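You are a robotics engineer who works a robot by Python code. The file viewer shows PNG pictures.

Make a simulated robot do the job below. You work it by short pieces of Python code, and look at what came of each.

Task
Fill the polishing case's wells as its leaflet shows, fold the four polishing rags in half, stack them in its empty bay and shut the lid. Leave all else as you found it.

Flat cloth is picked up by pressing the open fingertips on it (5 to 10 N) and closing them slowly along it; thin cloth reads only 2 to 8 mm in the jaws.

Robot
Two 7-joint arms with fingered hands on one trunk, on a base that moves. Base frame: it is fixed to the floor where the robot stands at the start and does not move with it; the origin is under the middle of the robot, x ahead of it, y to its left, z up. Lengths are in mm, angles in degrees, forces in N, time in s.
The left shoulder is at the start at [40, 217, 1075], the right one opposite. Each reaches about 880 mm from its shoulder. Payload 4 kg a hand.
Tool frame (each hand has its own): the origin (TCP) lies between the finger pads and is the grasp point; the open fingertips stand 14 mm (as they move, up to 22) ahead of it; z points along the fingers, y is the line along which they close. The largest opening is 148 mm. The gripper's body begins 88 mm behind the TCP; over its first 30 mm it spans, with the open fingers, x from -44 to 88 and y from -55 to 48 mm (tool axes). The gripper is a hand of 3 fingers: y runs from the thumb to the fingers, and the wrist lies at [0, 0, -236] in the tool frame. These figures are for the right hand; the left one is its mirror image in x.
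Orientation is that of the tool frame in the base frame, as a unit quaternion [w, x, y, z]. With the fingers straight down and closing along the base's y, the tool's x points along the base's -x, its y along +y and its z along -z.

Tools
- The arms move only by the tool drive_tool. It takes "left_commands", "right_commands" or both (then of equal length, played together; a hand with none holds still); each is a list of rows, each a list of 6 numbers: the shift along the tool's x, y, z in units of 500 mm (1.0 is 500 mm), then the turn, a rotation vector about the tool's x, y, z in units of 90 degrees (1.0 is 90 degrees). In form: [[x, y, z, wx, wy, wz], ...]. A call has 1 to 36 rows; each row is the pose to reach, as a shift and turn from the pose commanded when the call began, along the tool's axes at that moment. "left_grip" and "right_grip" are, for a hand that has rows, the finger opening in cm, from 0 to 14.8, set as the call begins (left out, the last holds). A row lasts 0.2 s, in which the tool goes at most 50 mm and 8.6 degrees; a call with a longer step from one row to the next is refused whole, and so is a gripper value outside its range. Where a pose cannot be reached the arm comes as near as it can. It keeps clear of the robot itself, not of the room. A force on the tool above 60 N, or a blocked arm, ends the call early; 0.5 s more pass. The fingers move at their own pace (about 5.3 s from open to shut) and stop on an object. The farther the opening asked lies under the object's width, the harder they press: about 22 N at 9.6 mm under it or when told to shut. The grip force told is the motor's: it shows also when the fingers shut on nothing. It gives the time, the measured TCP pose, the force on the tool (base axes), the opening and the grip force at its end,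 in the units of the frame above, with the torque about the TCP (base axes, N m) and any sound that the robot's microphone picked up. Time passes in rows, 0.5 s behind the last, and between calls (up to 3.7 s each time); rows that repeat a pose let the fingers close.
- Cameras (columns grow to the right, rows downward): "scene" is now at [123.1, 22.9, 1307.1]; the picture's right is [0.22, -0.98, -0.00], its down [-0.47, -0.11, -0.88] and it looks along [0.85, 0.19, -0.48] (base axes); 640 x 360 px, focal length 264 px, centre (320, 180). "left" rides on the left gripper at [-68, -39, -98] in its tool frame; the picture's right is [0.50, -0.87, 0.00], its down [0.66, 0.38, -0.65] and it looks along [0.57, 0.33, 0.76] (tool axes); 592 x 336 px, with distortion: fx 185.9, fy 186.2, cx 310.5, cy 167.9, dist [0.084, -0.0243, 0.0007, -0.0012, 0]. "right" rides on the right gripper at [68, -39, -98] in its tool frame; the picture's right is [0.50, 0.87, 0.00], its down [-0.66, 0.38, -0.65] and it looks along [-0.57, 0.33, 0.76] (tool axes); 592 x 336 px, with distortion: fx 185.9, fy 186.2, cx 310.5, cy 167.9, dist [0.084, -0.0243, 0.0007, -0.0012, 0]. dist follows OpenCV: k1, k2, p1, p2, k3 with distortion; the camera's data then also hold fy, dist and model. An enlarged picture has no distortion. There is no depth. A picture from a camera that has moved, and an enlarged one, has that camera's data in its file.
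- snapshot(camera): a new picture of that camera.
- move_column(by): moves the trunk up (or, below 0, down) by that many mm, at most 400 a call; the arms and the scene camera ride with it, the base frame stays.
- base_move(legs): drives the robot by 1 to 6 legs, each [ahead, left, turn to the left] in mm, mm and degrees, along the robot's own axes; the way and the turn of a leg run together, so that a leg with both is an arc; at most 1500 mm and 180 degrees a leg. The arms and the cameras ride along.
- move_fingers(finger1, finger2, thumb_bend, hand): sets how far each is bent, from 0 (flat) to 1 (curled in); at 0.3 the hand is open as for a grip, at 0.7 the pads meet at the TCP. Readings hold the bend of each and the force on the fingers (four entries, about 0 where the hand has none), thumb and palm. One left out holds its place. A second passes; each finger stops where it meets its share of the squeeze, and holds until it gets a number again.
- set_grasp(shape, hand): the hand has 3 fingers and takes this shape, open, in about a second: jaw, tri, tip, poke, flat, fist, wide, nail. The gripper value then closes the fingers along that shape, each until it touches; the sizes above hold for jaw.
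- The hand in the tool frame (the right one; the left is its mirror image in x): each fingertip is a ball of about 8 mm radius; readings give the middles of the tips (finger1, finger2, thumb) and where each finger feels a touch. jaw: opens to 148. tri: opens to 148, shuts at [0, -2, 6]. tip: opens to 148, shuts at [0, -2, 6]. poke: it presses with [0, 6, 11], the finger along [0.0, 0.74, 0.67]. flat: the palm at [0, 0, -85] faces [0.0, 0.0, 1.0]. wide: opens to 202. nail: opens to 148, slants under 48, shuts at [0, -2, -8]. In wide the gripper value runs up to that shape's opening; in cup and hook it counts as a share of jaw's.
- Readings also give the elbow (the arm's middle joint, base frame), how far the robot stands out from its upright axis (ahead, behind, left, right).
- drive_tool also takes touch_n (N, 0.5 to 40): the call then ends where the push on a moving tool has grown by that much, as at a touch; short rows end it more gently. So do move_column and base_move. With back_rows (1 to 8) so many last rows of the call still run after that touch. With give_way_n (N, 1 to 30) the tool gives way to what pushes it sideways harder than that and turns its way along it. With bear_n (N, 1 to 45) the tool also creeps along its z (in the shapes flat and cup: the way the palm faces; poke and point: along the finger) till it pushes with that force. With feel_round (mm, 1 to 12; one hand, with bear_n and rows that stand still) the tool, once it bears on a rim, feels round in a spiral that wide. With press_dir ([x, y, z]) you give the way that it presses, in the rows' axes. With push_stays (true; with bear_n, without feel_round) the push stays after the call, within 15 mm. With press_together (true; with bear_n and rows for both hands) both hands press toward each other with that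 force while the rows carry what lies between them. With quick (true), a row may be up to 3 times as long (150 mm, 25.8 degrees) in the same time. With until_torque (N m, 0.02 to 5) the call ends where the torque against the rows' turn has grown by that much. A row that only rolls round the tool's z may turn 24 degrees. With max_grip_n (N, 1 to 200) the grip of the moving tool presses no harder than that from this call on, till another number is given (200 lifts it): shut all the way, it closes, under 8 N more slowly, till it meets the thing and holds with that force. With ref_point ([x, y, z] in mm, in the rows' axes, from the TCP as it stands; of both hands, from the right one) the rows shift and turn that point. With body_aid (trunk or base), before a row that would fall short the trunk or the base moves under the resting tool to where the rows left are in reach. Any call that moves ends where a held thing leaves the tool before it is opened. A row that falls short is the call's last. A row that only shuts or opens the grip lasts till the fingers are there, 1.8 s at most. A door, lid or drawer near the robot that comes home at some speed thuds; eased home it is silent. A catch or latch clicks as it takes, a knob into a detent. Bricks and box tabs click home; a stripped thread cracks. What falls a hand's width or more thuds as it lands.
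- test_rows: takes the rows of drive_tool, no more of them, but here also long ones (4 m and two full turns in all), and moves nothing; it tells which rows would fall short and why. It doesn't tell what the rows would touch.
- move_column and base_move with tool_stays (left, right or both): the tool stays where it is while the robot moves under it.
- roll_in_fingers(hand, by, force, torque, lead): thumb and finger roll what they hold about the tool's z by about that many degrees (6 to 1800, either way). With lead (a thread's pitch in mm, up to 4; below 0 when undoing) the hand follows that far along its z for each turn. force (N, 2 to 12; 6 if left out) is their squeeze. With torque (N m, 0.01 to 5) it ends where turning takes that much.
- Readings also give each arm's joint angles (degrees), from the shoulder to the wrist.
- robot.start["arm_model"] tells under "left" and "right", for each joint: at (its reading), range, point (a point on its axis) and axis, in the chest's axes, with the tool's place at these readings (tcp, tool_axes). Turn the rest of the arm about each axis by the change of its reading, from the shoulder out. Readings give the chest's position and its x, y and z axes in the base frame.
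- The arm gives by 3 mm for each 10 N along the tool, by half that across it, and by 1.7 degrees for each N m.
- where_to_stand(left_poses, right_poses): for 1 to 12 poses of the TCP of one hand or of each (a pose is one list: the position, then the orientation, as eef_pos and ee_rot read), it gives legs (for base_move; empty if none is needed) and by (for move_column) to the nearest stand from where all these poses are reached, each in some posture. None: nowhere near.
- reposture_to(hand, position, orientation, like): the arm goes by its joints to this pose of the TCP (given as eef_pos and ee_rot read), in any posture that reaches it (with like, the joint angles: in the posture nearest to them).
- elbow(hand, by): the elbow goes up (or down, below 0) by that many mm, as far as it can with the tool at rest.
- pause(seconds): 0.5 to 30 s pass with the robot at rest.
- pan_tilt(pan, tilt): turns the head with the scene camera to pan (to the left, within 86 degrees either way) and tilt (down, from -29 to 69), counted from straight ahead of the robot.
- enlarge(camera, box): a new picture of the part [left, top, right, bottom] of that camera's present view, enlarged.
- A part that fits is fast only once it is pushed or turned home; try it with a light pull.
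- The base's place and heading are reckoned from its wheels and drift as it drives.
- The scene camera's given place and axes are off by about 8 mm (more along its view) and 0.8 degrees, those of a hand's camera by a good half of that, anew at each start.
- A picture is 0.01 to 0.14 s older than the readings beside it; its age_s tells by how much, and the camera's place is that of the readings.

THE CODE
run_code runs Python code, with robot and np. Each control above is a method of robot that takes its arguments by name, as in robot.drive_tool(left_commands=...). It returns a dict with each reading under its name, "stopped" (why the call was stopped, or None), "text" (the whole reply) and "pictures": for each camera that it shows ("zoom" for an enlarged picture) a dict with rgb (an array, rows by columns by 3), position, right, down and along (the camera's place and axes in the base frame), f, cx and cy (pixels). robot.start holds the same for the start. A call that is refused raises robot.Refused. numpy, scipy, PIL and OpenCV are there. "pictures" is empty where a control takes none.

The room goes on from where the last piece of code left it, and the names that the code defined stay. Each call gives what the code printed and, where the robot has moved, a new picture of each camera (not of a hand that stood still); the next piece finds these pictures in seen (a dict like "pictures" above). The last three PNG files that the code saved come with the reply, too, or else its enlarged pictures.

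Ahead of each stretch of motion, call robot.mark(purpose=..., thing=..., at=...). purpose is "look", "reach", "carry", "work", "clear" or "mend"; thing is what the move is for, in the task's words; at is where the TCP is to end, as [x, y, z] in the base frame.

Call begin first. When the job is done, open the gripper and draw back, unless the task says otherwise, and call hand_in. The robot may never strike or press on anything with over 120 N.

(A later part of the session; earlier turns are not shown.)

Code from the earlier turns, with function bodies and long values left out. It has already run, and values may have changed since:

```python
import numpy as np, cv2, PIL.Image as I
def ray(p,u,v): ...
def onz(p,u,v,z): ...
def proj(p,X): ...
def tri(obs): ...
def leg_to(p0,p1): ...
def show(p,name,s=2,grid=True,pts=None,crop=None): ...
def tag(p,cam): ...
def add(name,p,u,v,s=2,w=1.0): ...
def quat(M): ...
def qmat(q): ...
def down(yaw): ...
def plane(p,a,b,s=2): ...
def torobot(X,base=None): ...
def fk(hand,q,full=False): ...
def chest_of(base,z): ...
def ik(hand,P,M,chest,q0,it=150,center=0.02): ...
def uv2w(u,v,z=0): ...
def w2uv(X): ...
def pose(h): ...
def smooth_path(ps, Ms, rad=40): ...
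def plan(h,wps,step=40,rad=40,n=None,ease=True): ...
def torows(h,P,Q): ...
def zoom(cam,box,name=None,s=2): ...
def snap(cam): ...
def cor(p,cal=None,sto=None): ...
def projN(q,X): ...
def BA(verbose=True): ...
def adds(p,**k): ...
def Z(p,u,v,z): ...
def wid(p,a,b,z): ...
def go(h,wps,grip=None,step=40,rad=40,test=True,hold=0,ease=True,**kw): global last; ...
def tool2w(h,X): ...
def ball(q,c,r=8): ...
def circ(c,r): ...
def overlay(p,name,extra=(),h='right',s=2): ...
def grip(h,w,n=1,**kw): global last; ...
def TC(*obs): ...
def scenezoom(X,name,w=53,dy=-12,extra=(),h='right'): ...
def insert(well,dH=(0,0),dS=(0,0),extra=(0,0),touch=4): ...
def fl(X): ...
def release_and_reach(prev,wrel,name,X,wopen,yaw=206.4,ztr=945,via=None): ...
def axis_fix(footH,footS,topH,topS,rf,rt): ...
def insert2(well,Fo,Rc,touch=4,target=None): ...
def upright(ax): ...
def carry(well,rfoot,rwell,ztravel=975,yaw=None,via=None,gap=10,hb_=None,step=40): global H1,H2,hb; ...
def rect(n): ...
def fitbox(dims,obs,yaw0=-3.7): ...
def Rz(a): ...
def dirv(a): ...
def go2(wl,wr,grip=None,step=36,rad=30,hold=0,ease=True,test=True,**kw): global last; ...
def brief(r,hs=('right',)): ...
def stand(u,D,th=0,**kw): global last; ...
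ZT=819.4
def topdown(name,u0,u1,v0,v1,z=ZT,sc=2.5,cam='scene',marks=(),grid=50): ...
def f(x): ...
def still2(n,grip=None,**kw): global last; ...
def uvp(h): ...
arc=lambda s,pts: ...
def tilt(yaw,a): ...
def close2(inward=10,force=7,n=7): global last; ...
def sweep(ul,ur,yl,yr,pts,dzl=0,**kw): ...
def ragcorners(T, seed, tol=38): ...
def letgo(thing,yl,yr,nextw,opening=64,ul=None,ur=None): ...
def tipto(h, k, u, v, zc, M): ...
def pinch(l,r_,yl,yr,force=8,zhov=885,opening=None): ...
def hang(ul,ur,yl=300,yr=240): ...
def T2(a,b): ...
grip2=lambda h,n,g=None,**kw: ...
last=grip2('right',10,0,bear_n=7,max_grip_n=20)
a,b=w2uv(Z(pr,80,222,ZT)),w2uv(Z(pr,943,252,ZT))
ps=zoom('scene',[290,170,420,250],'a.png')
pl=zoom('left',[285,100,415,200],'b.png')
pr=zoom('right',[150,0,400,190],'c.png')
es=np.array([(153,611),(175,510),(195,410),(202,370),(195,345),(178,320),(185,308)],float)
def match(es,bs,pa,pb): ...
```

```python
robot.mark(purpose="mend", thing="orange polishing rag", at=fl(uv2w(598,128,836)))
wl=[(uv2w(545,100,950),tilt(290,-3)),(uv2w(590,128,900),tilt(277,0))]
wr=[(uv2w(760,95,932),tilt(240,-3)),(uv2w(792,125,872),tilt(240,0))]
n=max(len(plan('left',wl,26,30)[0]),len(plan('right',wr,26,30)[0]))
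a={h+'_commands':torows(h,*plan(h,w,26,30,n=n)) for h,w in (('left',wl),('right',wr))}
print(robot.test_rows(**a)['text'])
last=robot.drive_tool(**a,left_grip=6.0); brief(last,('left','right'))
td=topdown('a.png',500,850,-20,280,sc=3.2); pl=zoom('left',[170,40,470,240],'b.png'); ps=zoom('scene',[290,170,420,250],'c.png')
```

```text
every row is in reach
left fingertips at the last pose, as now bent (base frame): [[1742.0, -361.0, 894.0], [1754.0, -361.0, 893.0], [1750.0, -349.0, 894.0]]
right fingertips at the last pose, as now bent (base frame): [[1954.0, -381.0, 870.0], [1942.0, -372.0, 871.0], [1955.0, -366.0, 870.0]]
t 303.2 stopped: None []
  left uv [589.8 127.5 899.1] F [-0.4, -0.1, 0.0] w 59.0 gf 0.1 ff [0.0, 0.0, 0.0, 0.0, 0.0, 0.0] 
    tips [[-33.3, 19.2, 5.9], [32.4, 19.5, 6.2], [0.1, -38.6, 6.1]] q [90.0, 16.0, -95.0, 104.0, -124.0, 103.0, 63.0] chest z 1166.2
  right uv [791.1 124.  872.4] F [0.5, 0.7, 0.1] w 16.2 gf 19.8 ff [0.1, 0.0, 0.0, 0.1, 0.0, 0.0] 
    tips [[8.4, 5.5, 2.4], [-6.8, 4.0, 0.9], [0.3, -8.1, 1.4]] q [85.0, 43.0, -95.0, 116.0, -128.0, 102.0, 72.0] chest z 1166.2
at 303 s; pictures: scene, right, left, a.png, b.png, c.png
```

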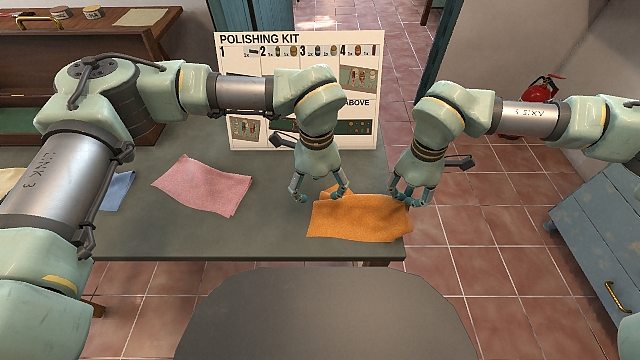

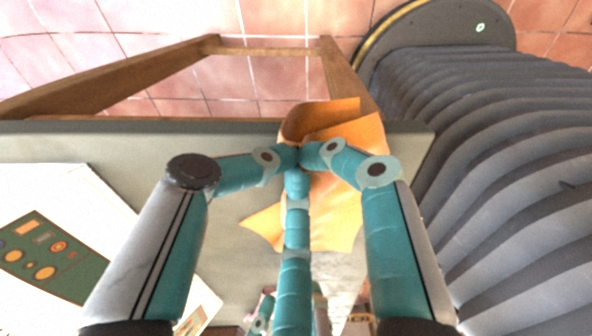

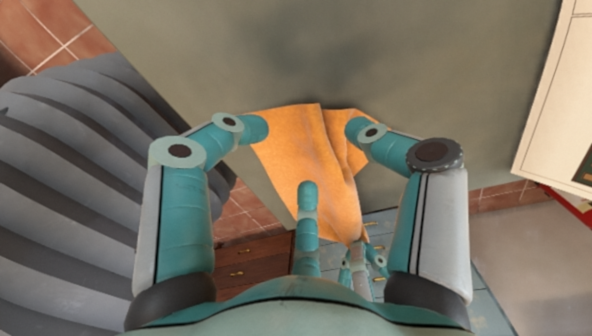

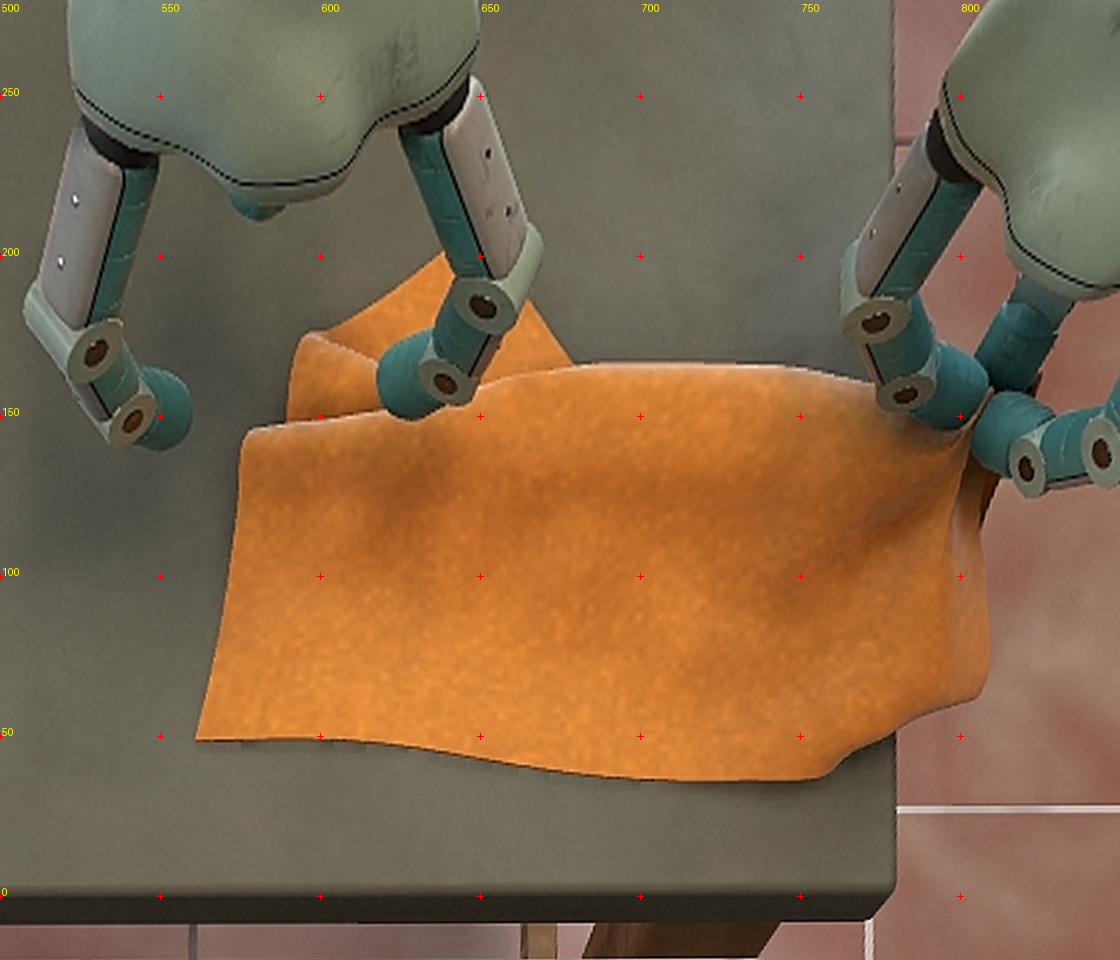

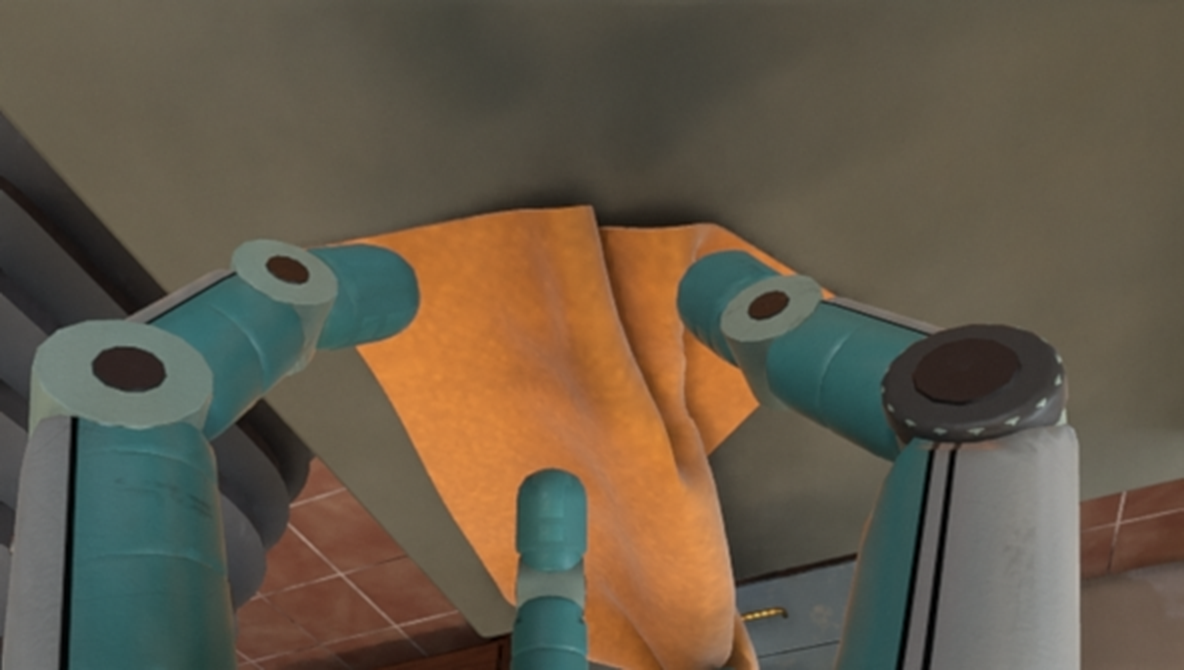

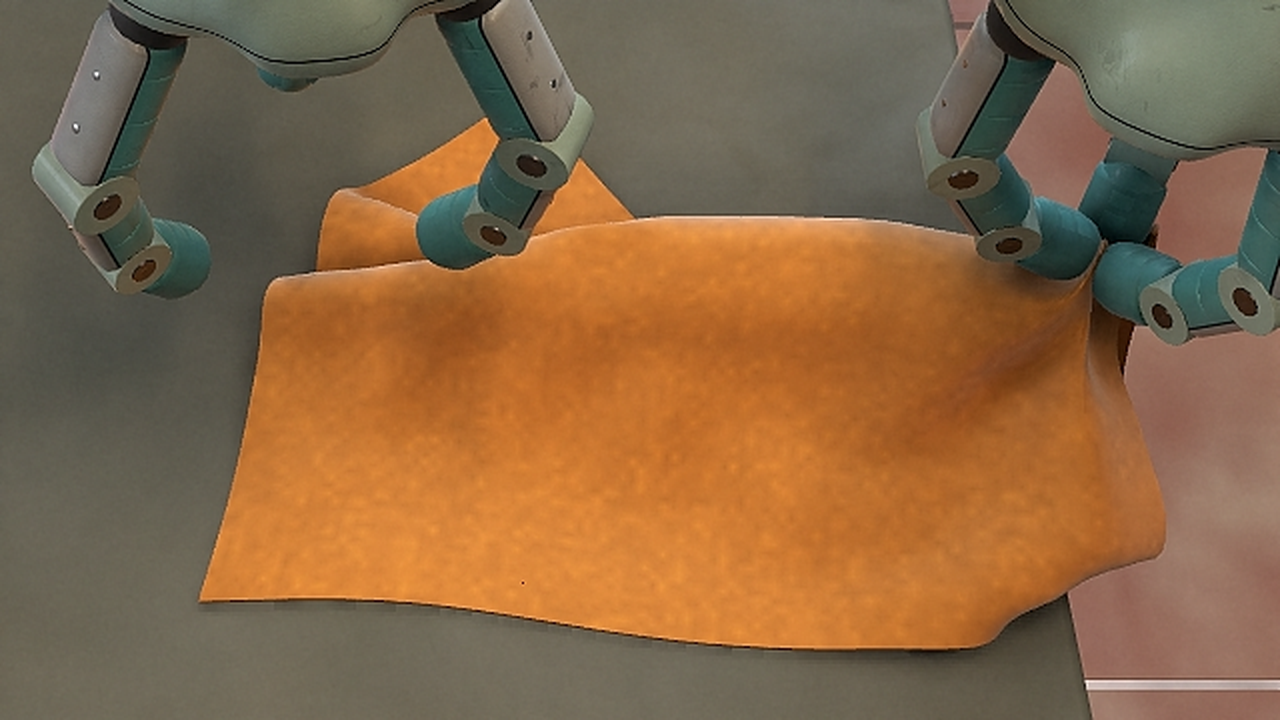

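```python
go('left',[(uv2w(604,131,872),tilt(285,0)),uv2w(605,131,841)],grip=41,step=20,rad=15)
last=grip2('left',4,bear_n=6); brief(last,('left',))
last=grip2('left',9,0,bear_n=6,max_grip_n=20); brief(last,('left','right'))
pl=zoom('left',[170,40,470,240],'b.png'); ps=zoom('scene',[290,170,420,250],'c.png')
```

```text
t 304.7 stopped: None []
  left uv [605.6 130.7 841.3] F [-0.4, -0.1, 0.7] w 40.3 gf 0.1 ff [0.1, 0.0, 0.0, 0.1, 0.0, 0.1] 
    tips [[-24.1, 14.0, 6.8], [24.3, 14.1, 6.0], [-0.5, -27.5, 5.4]] q [83.0, 13.0, -97.0, 100.0, -129.0, 100.0, 72.0] chest z 1166.2
t 306.0 stopped: None []
  left uv [605.9 131.  837.2] F [-0.6, 0.2, 1.0] w 40.2 gf 0.1 ff [0.0, 0.0, 0.0, 0.0, 0.0, 0.0] 
    tips [[-24.1, 14.0, 6.8], [24.3, 14.1, 6.0], [-0.3, -28.7, 5.7]] q [82.0, 13.0, -97.0, 100.0, -130.0, 99.0, 72.0] chest z 1166.2
t 310.4 stopped: None []
  left uv [606.3 131.3 836.3] F [1.6, -1.2, 5.8] w 5.8 gf 20.4 ff [0.1, 0.1, 0.1, 0.0, 0.0, 0.0] 
    tips [[-11.3, 9.4, 4.3], [7.3, 11.0, 5.4], [-0.4, -4.3, 5.0]] q [82.0, 13.0, -97.0, 100.0, -130.0, 99.0, 72.0] chest z 1166.2
  right uv [790.6 124.1 871.9] F [-1.4, 1.0, -0.6] w 16.0 gf 20.2 ff [0.0, 0.0, 0.0, 0.0, 0.0, 0.0] 
    tips [[8.4, 5.5, 2.4], [-6.8, 4.0, 0.9], [0.3, -8.1, 1.4]] q [85.0, 43.0, -95.0, 116.0, -128.0, 102.0, 72.0] chest z 1166.2
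at 310 s; pictures: scene, left, b.png, c.png
```

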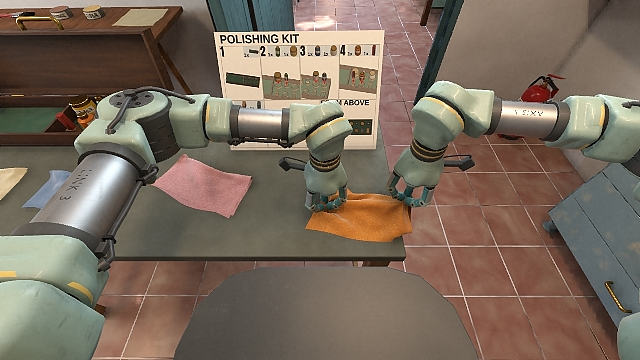

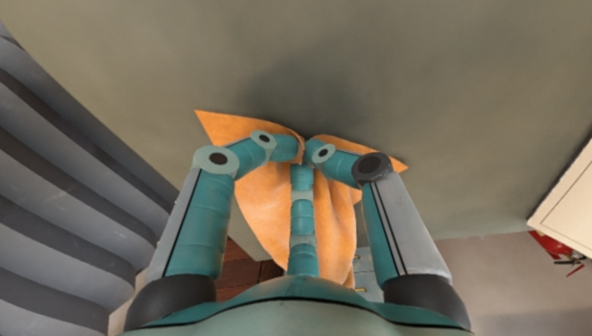

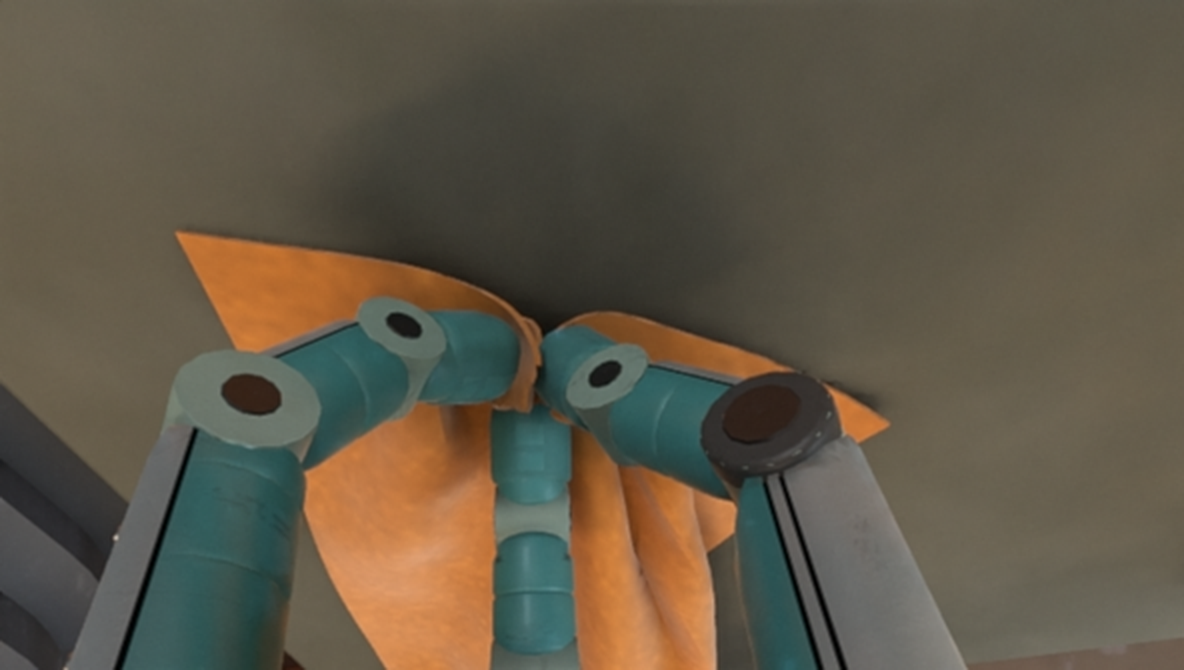

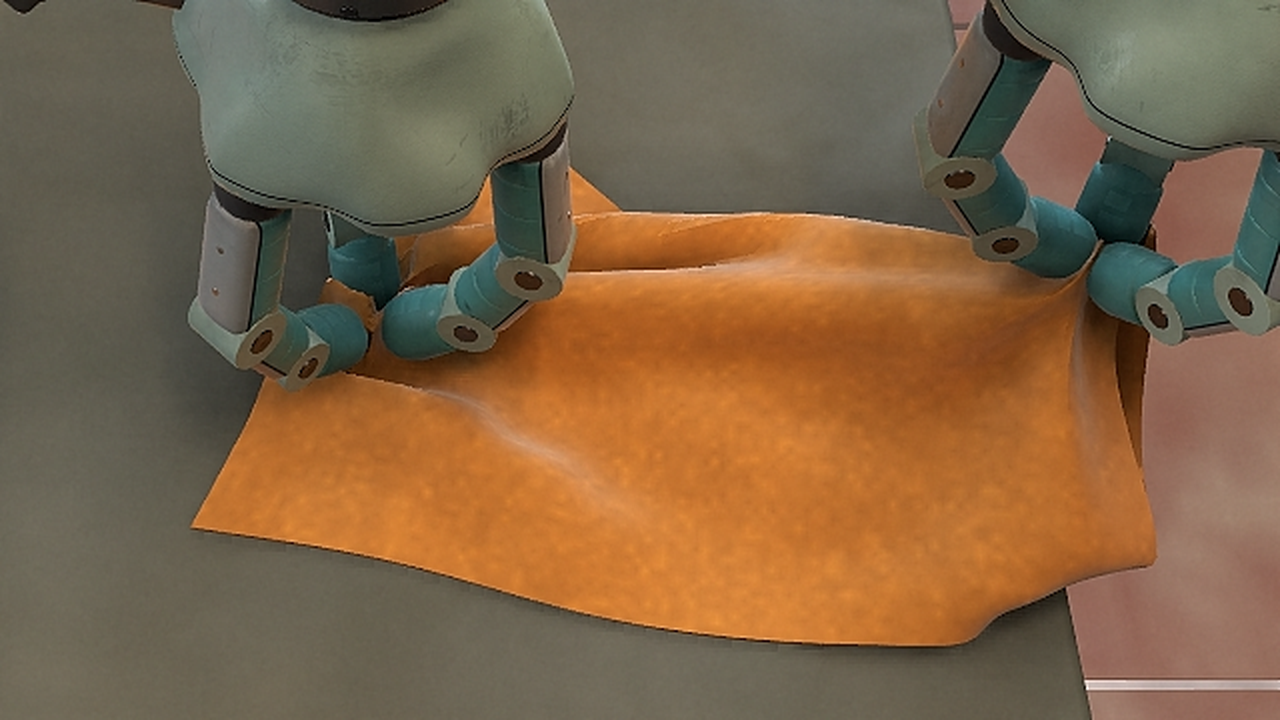

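```python
robot.mark(purpose="work", thing="orange polishing rag", at=fl(uv2w(700,232,850)))
go2([uv2w(604,130,890),(uv2w(570,110,975),tilt(295,0)),(uv2w(512,58,982),tilt(300,-8))],[uv2w(791,125,900),(uv2w(758,108,975),tilt(240,0)),(uv2w(702,58,982),tilt(240,-8))],step=24,rad=30,hold=1)
ps=zoom('scene',[240,130,420,280],'a.png'); pr=zoom('right',[170,20,440,250],'b.png'); pl=zoom('left',[170,20,440,250],'c.png')
```

```text
t 313.1 stopped: None []
  left uv [511.5  57.6 979.4] F [2.5, -0.6, 0.9] w 5.4 gf 20.3 ff [0.0, 0.0, 0.0, 0.1, 0.0, 0.1] 
    tips [[-12.4, 8.3, 4.3], [7.2, 9.7, 5.3], [-0.4, -4.3, 5.0]] q [94.0, 29.0, -86.0, 119.0, -114.0, 115.0, 83.0] chest z 1166.2
  right uv [700.8  57.9 981.9] F [-2.0, 1.5, 0.0] w 16.0 gf 20.4 ff [0.0, 0.0, 0.1, 0.0, 0.0, 0.0] 
    tips [[8.4, 5.5, 2.4], [-6.8, 4.0, 0.9], [0.3, -8.1, 1.4]] q [94.0, 30.0, -85.0, 120.0, -114.0, 115.0, 83.0] chest z 1166.2
at 314 s; pictures: scene, right, left, a.png, b.png, c.png
```

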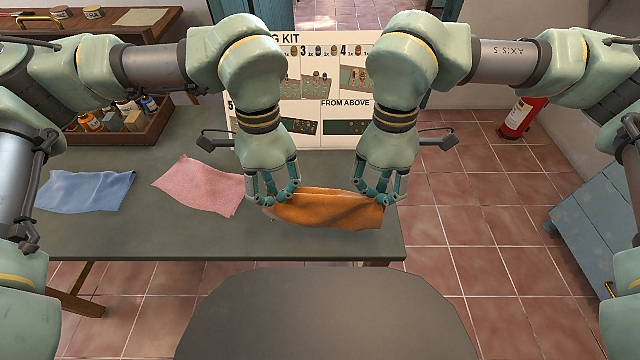

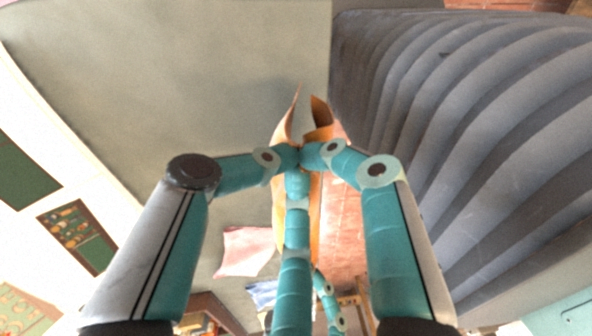

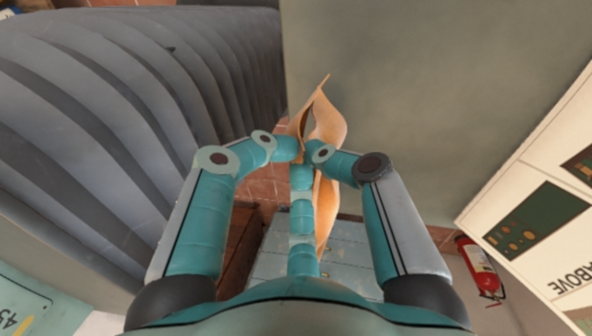

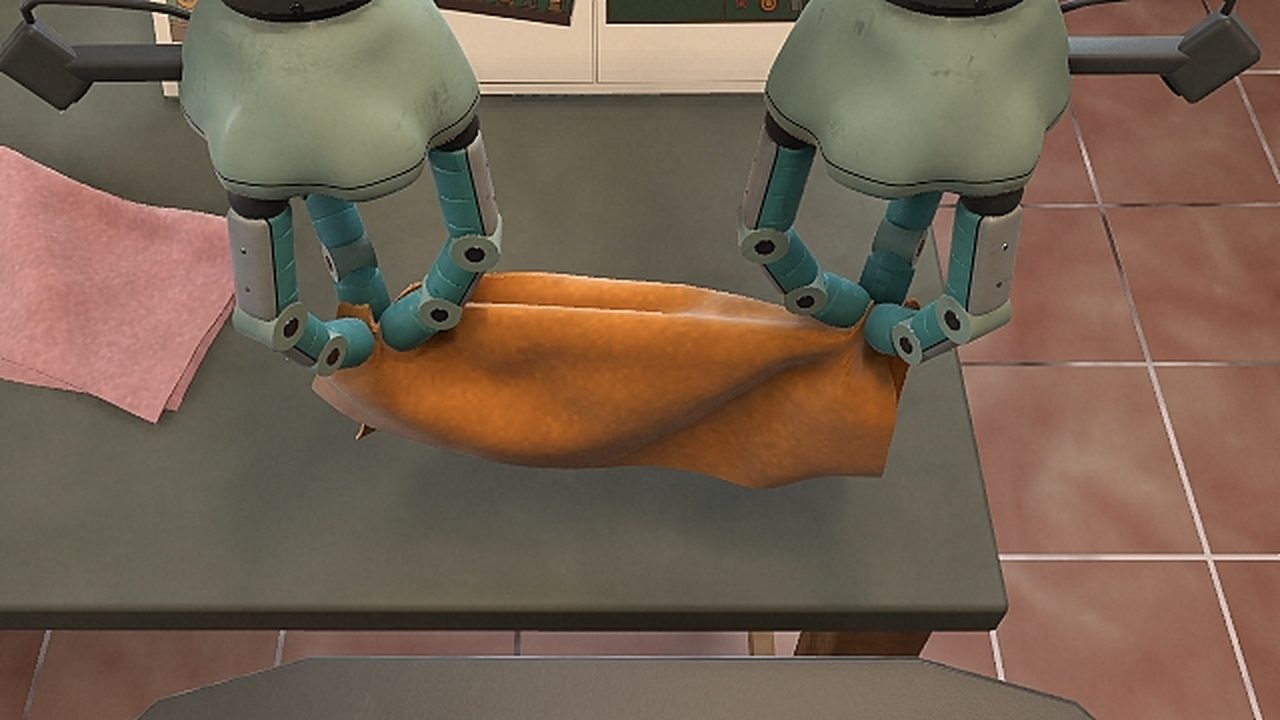

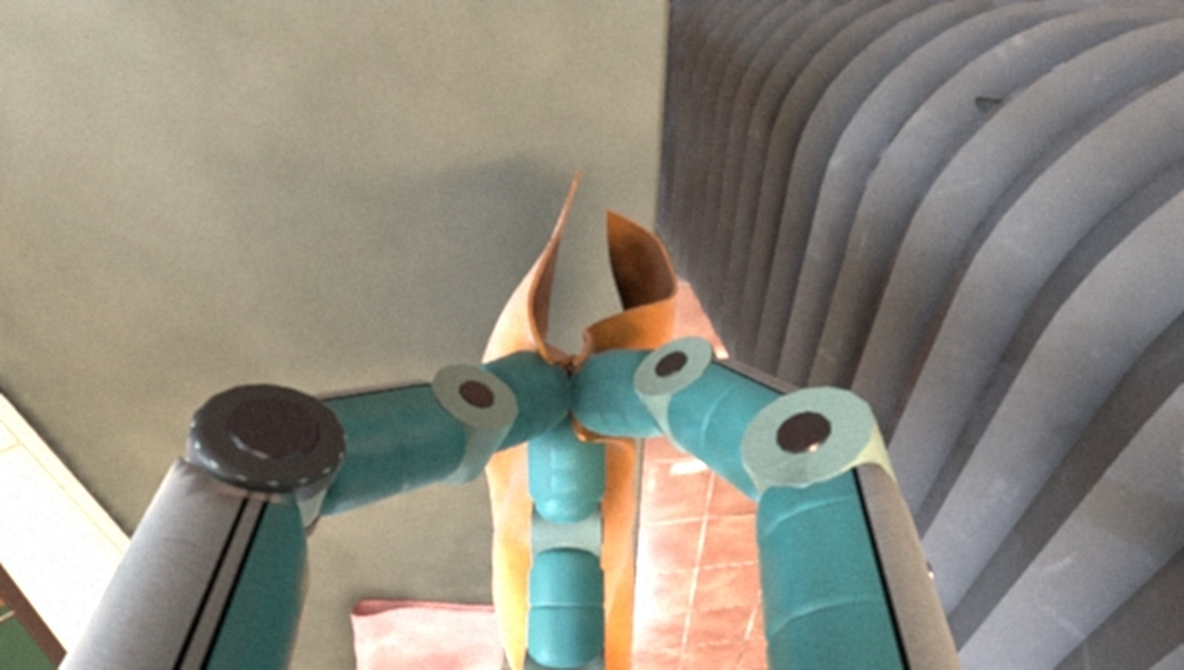

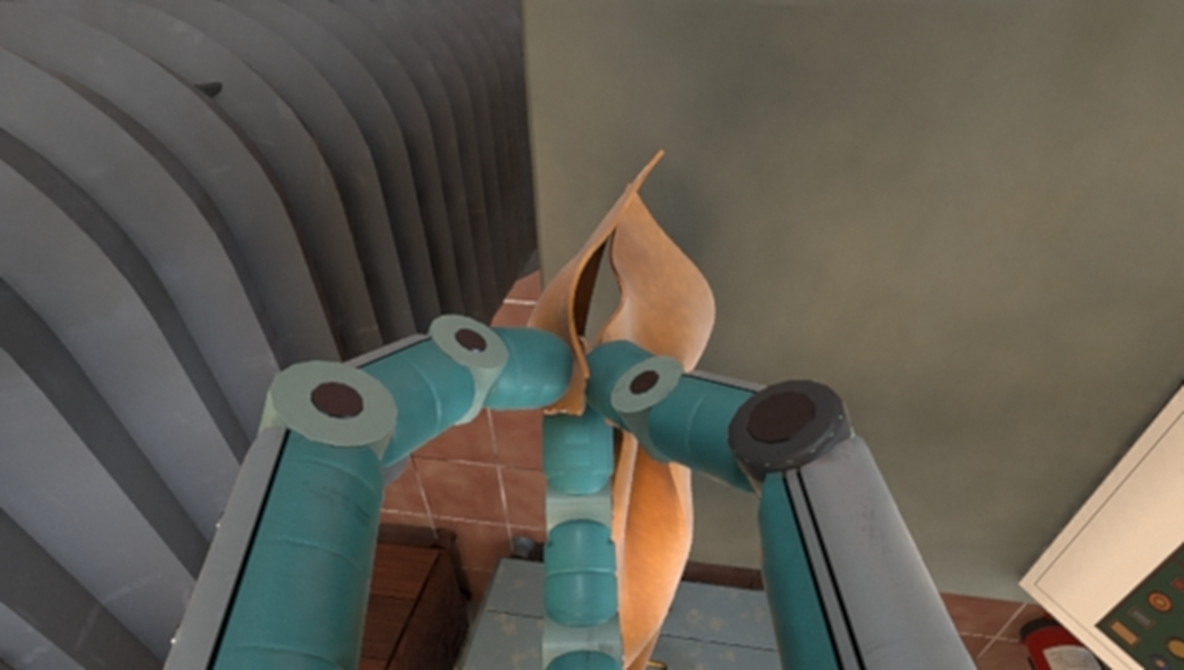

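```python
sweep(514,700,300,240,[(62,946,-12),(115,918,-15),(180,888,-15),(232,850,-15)],step=22,rad=25)
td=topdown('a.png',430,800,20,330,sc=3)
pr=zoom('right',[170,20,440,250],'b.png'); pl=zoom('left',[170,20,440,250],'c.png')
```

```text
t 317.3 stopped: None []
  left uv [515.  232.2 849.7] F [0.8, -0.9, 1.2] w 5.4 gf 20.2 ff [0.0, 0.1, 0.0, 0.0, 0.0, 0.0] 
    tips [[-12.4, 8.3, 4.3], [7.2, 9.7, 5.3], [-0.4, -4.3, 5.0]] q [86.0, 14.0, -99.0, 62.0, -113.0, 108.0, 43.0] chest z 1166.2
  right uv [700.7 232.4 849.8] F [-1.2, 1.4, 0.5] w 16.0 gf 19.9 ff [0.0, 0.0, 0.0, 0.0, 0.0, 0.0] 
    tips [[8.4, 5.5, 2.4], [-6.8, 4.0, 0.9], [0.3, -8.1, 1.4]] q [85.0, 15.0, -99.0, 63.0, -113.0, 108.0, 43.0] chest z 1166.2
at 317 s; pictures: scene, right, left, a.png, b.png, c.png
```

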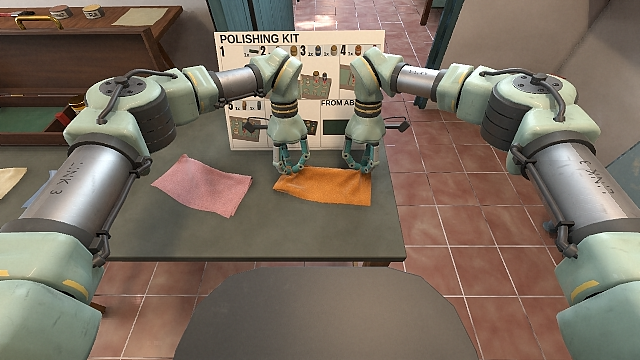

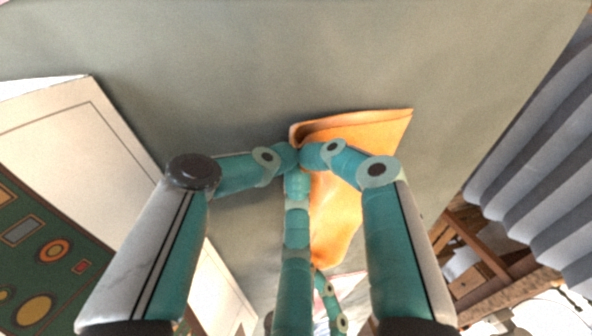

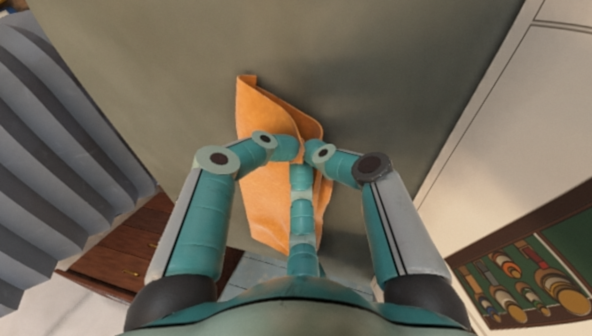

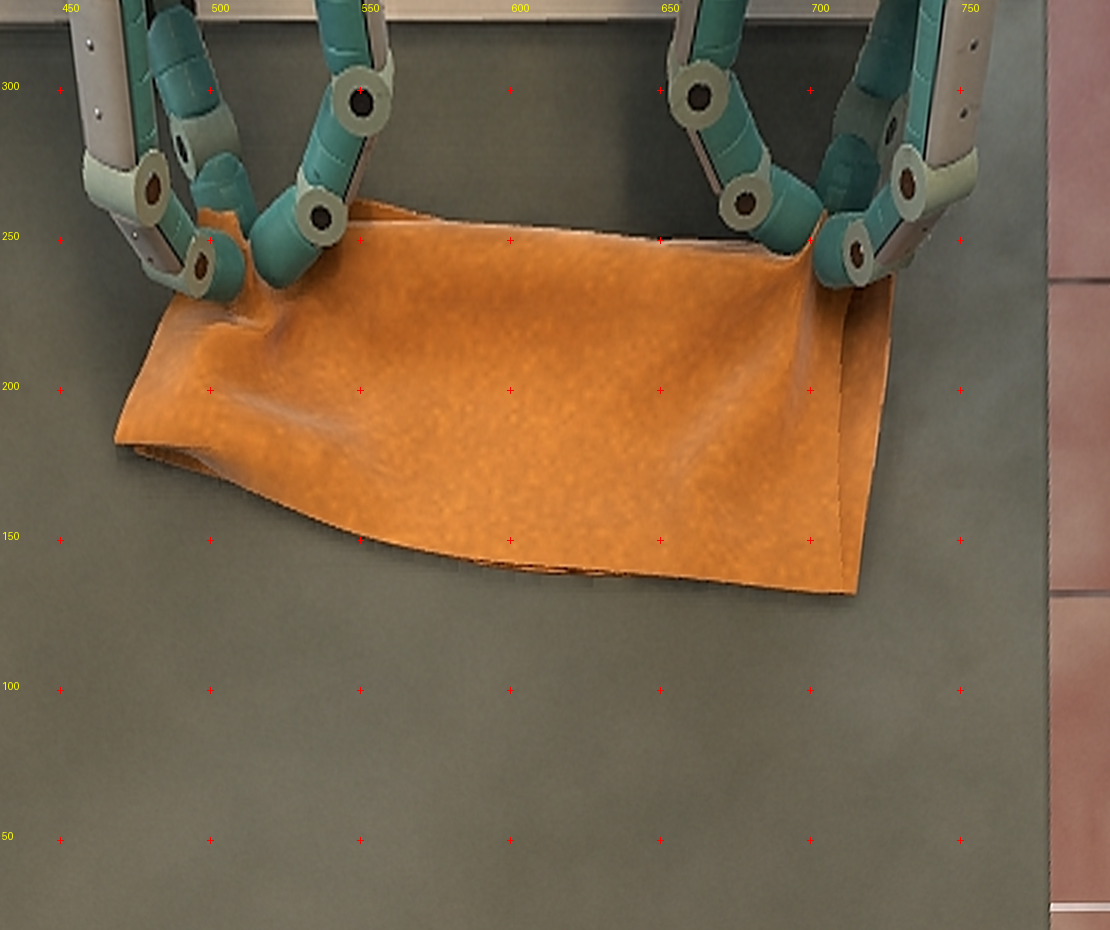

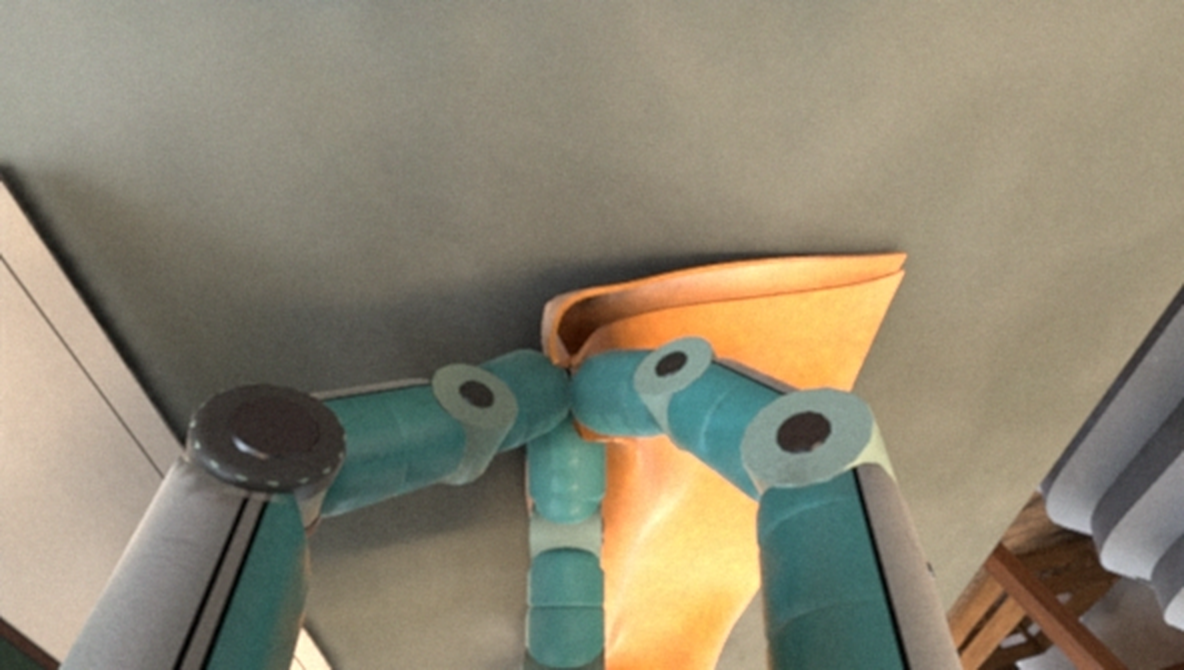

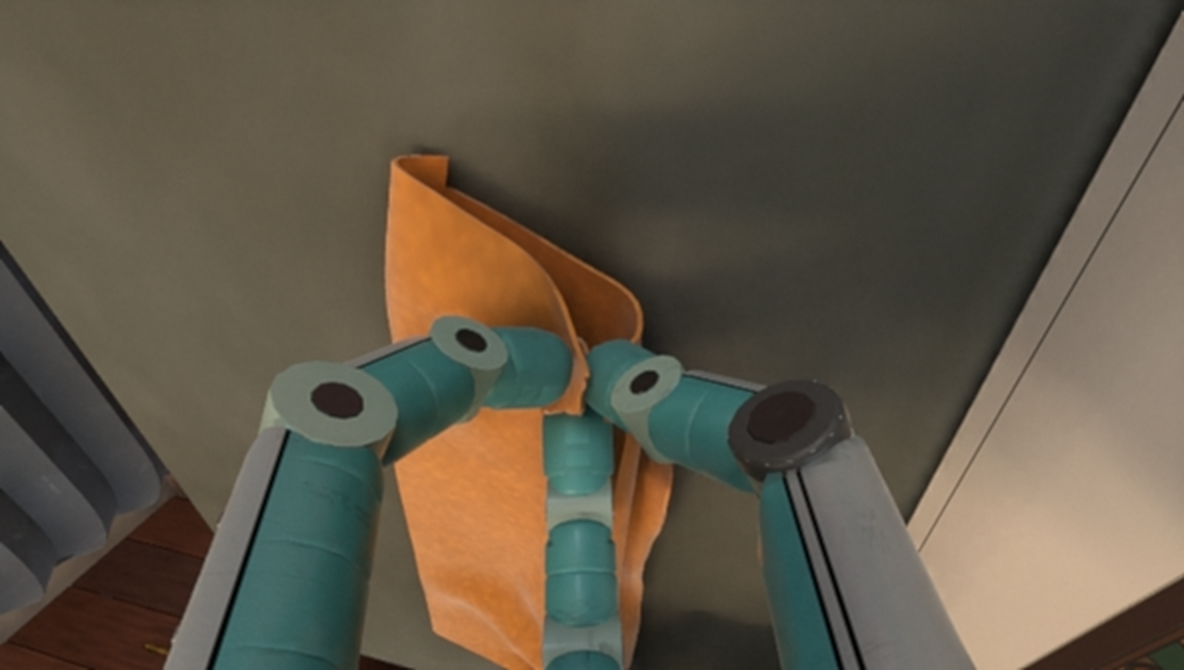

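```python
go2([(uv2w(518,266,845),tilt(300,-2))],[(uv2w(699,250,848),tilt(240,-6))],step=10)
td=topdown('a.png',430,800,20,330,sc=3); pl=zoom('left',[170,20,440,250],'c.png')
```

```text
t 318.9 stopped: None []
  left uv [518.3 265.9 844.9] F [-0.3, -0.7, 0.4] w 5.4 gf 20.2 ff [0.0, 0.1, 0.0, 0.0, 0.0, 0.0] 
    tips [[-12.4, 8.3, 4.3], [7.2, 9.7, 5.3], [-0.4, -4.3, 5.0]] q [85.0, 16.0, -97.0, 70.0, -120.0, 98.0, 54.0] chest z 1166.2
  right uv [699.8 250.  848.2] F [-0.1, -0.1, 0.3] w 16.0 gf 20.2 ff [0.0, 0.1, 0.1, 0.0, 0.0, 0.1] 
    tips [[8.4, 5.5, 2.4], [-6.8, 4.0, 0.9], [0.3, -8.1, 1.4]] q [85.0, 18.0, -97.0, 71.0, -118.0, 101.0, 52.0] chest z 1166.2
at 319 s; pictures: scene, right, left, a.png, c.png
```

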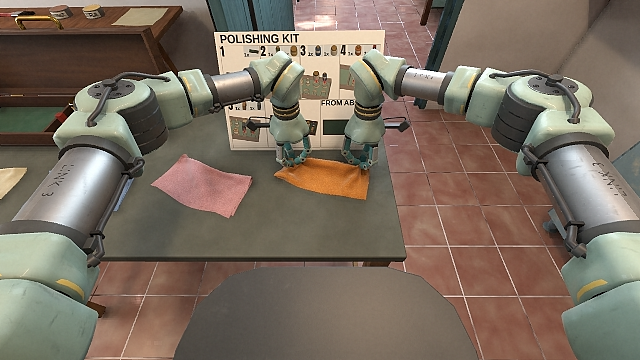

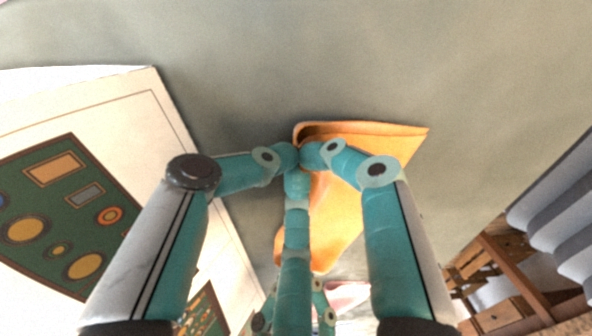

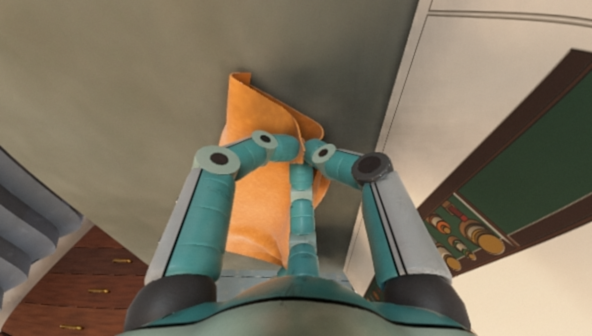

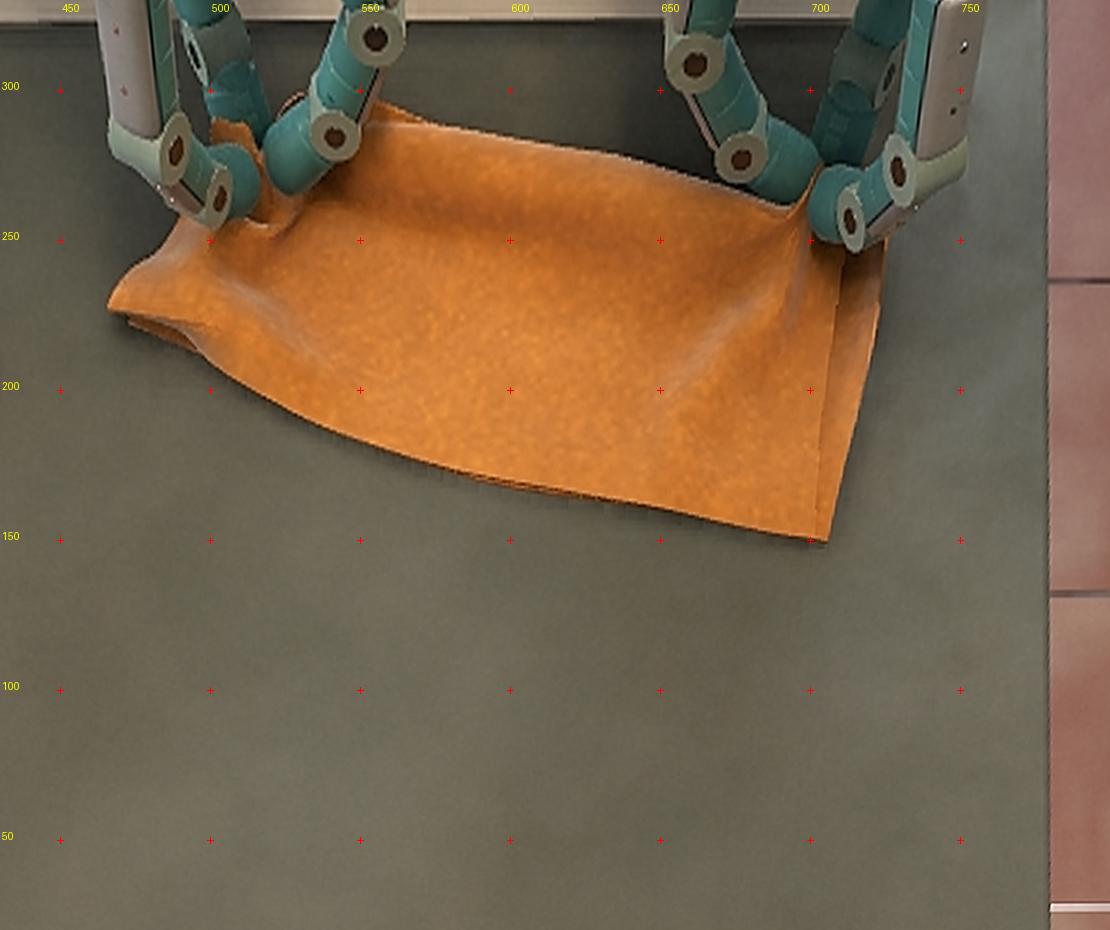

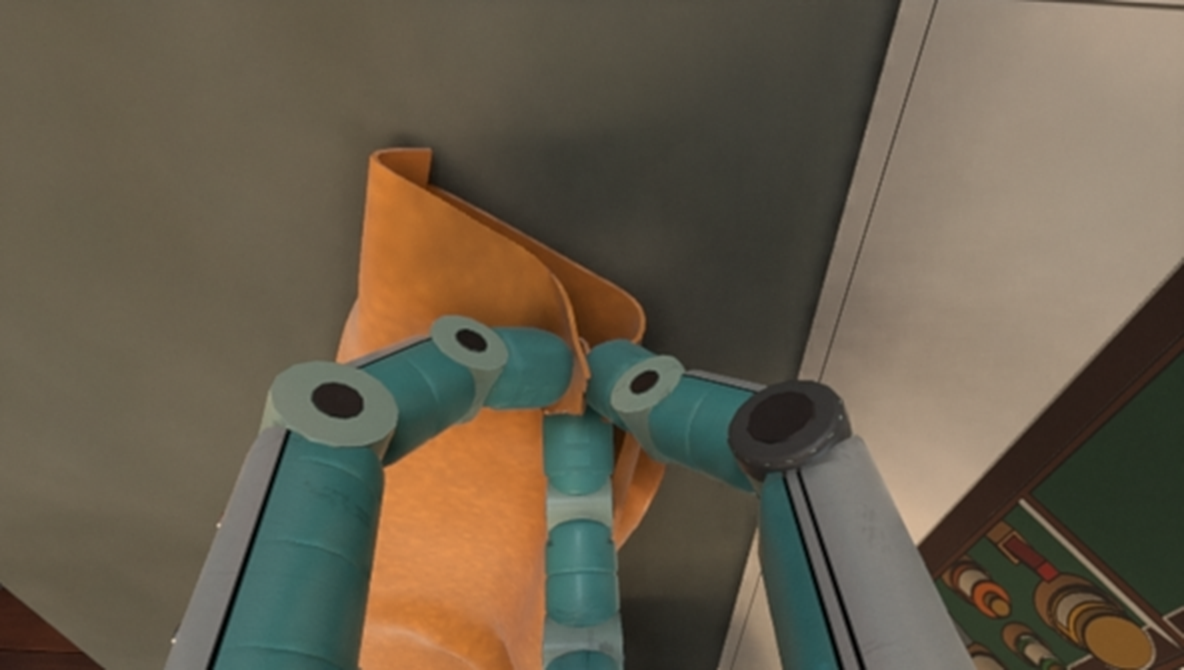

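```python
robot.mark(purpose="mend", thing="orange polishing rag", at=fl(uv2w(699,100,850)))
go2([uv2w(517,255,900),(uv2w(515,240,972),tilt(300,4))],[uv2w(699,245,900),(uv2w(700,240,972),tilt(240,4))],step=24,rad=25,hold=1)
pr=zoom('right',[170,20,440,250],'b.png'); pl=zoom('left',[170,20,440,250],'c.png')
```

```text
t 320.8 stopped: None []
  left uv [514.6 239.9 971.9] F [0.5, -0.4, 0.0] w 5.4 gf 19.8 ff [0.1, 0.0, 0.0, 0.0, 0.0, 0.1] 
    tips [[-11.9, 8.3, 3.7], [7.2, 9.7, 5.3], [-0.4, -4.3, 5.0]] q [98.0, 22.0, -95.0, 87.0, -120.0, 105.0, 61.0] chest z 1166.2
  right uv [699.8 239.9 971.6] F [-1.0, 0.1, -0.9] w 16.0 gf 19.9 ff [0.0, 0.0, 0.1, 0.1, 0.0, 0.0] 
    tips [[8.4, 5.5, 2.4], [-6.8, 4.0, 0.9], [0.3, -8.1, 1.4]] q [98.0, 23.0, -94.0, 88.0, -120.0, 106.0, 61.0] chest z 1166.2
at 322 s; pictures: scene, right, left, b.png, c.png
```

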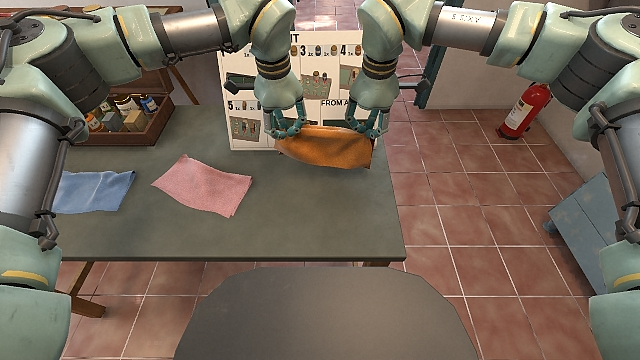

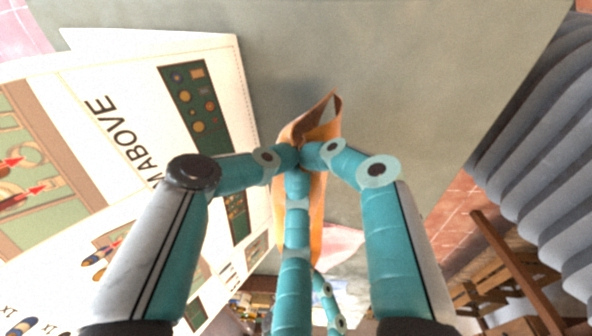

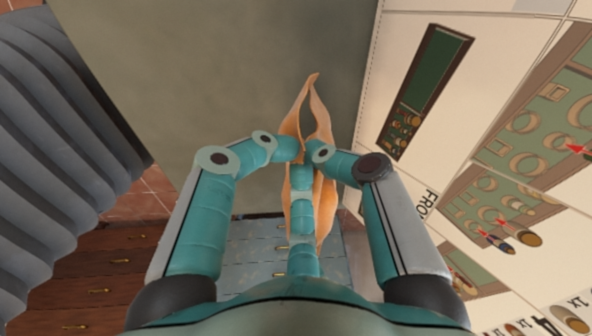

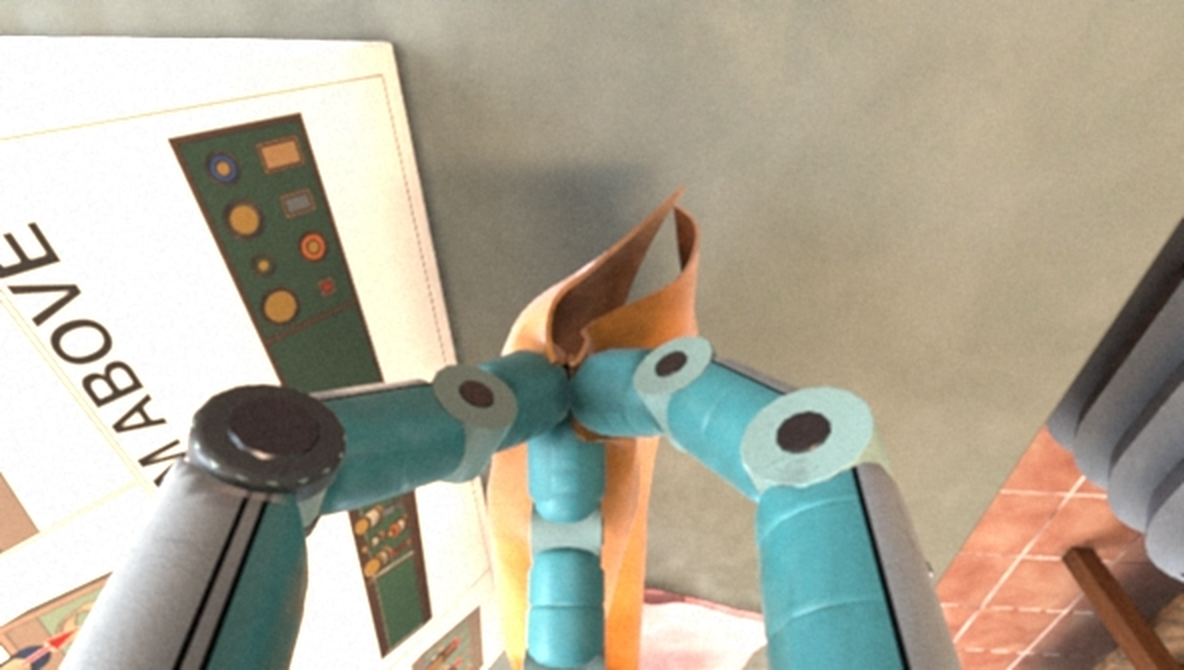

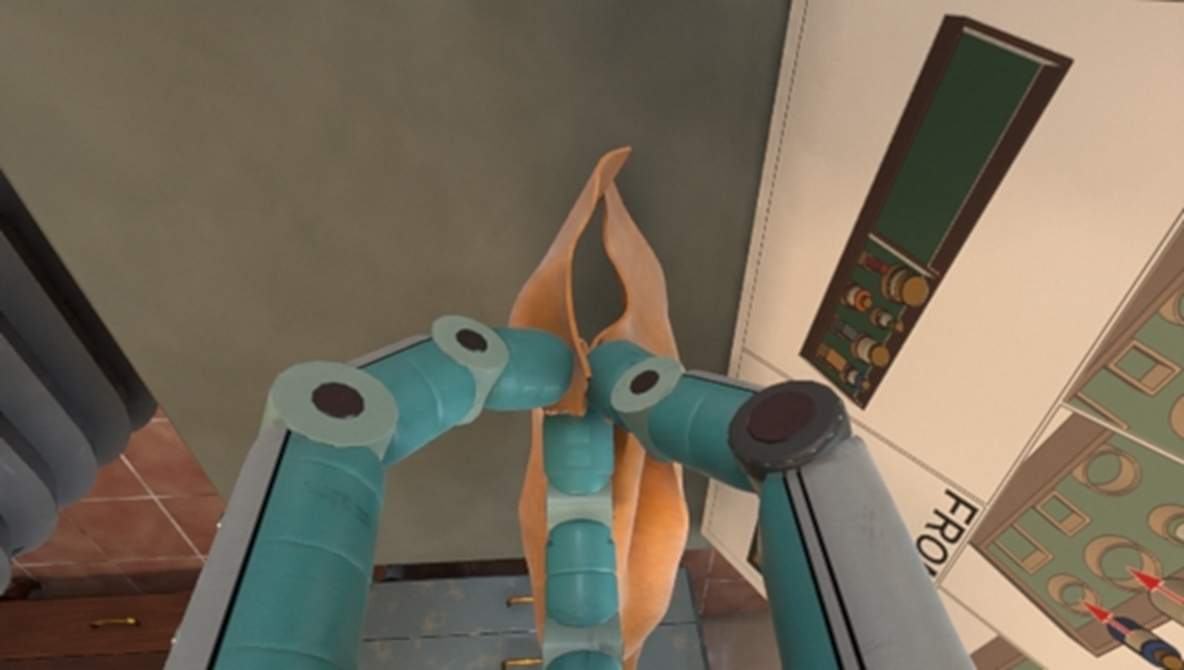

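```python
ps=zoom('scene',[265,110,395,183],'a.png')
```

```text
at 322 s; pictures: a.png
```

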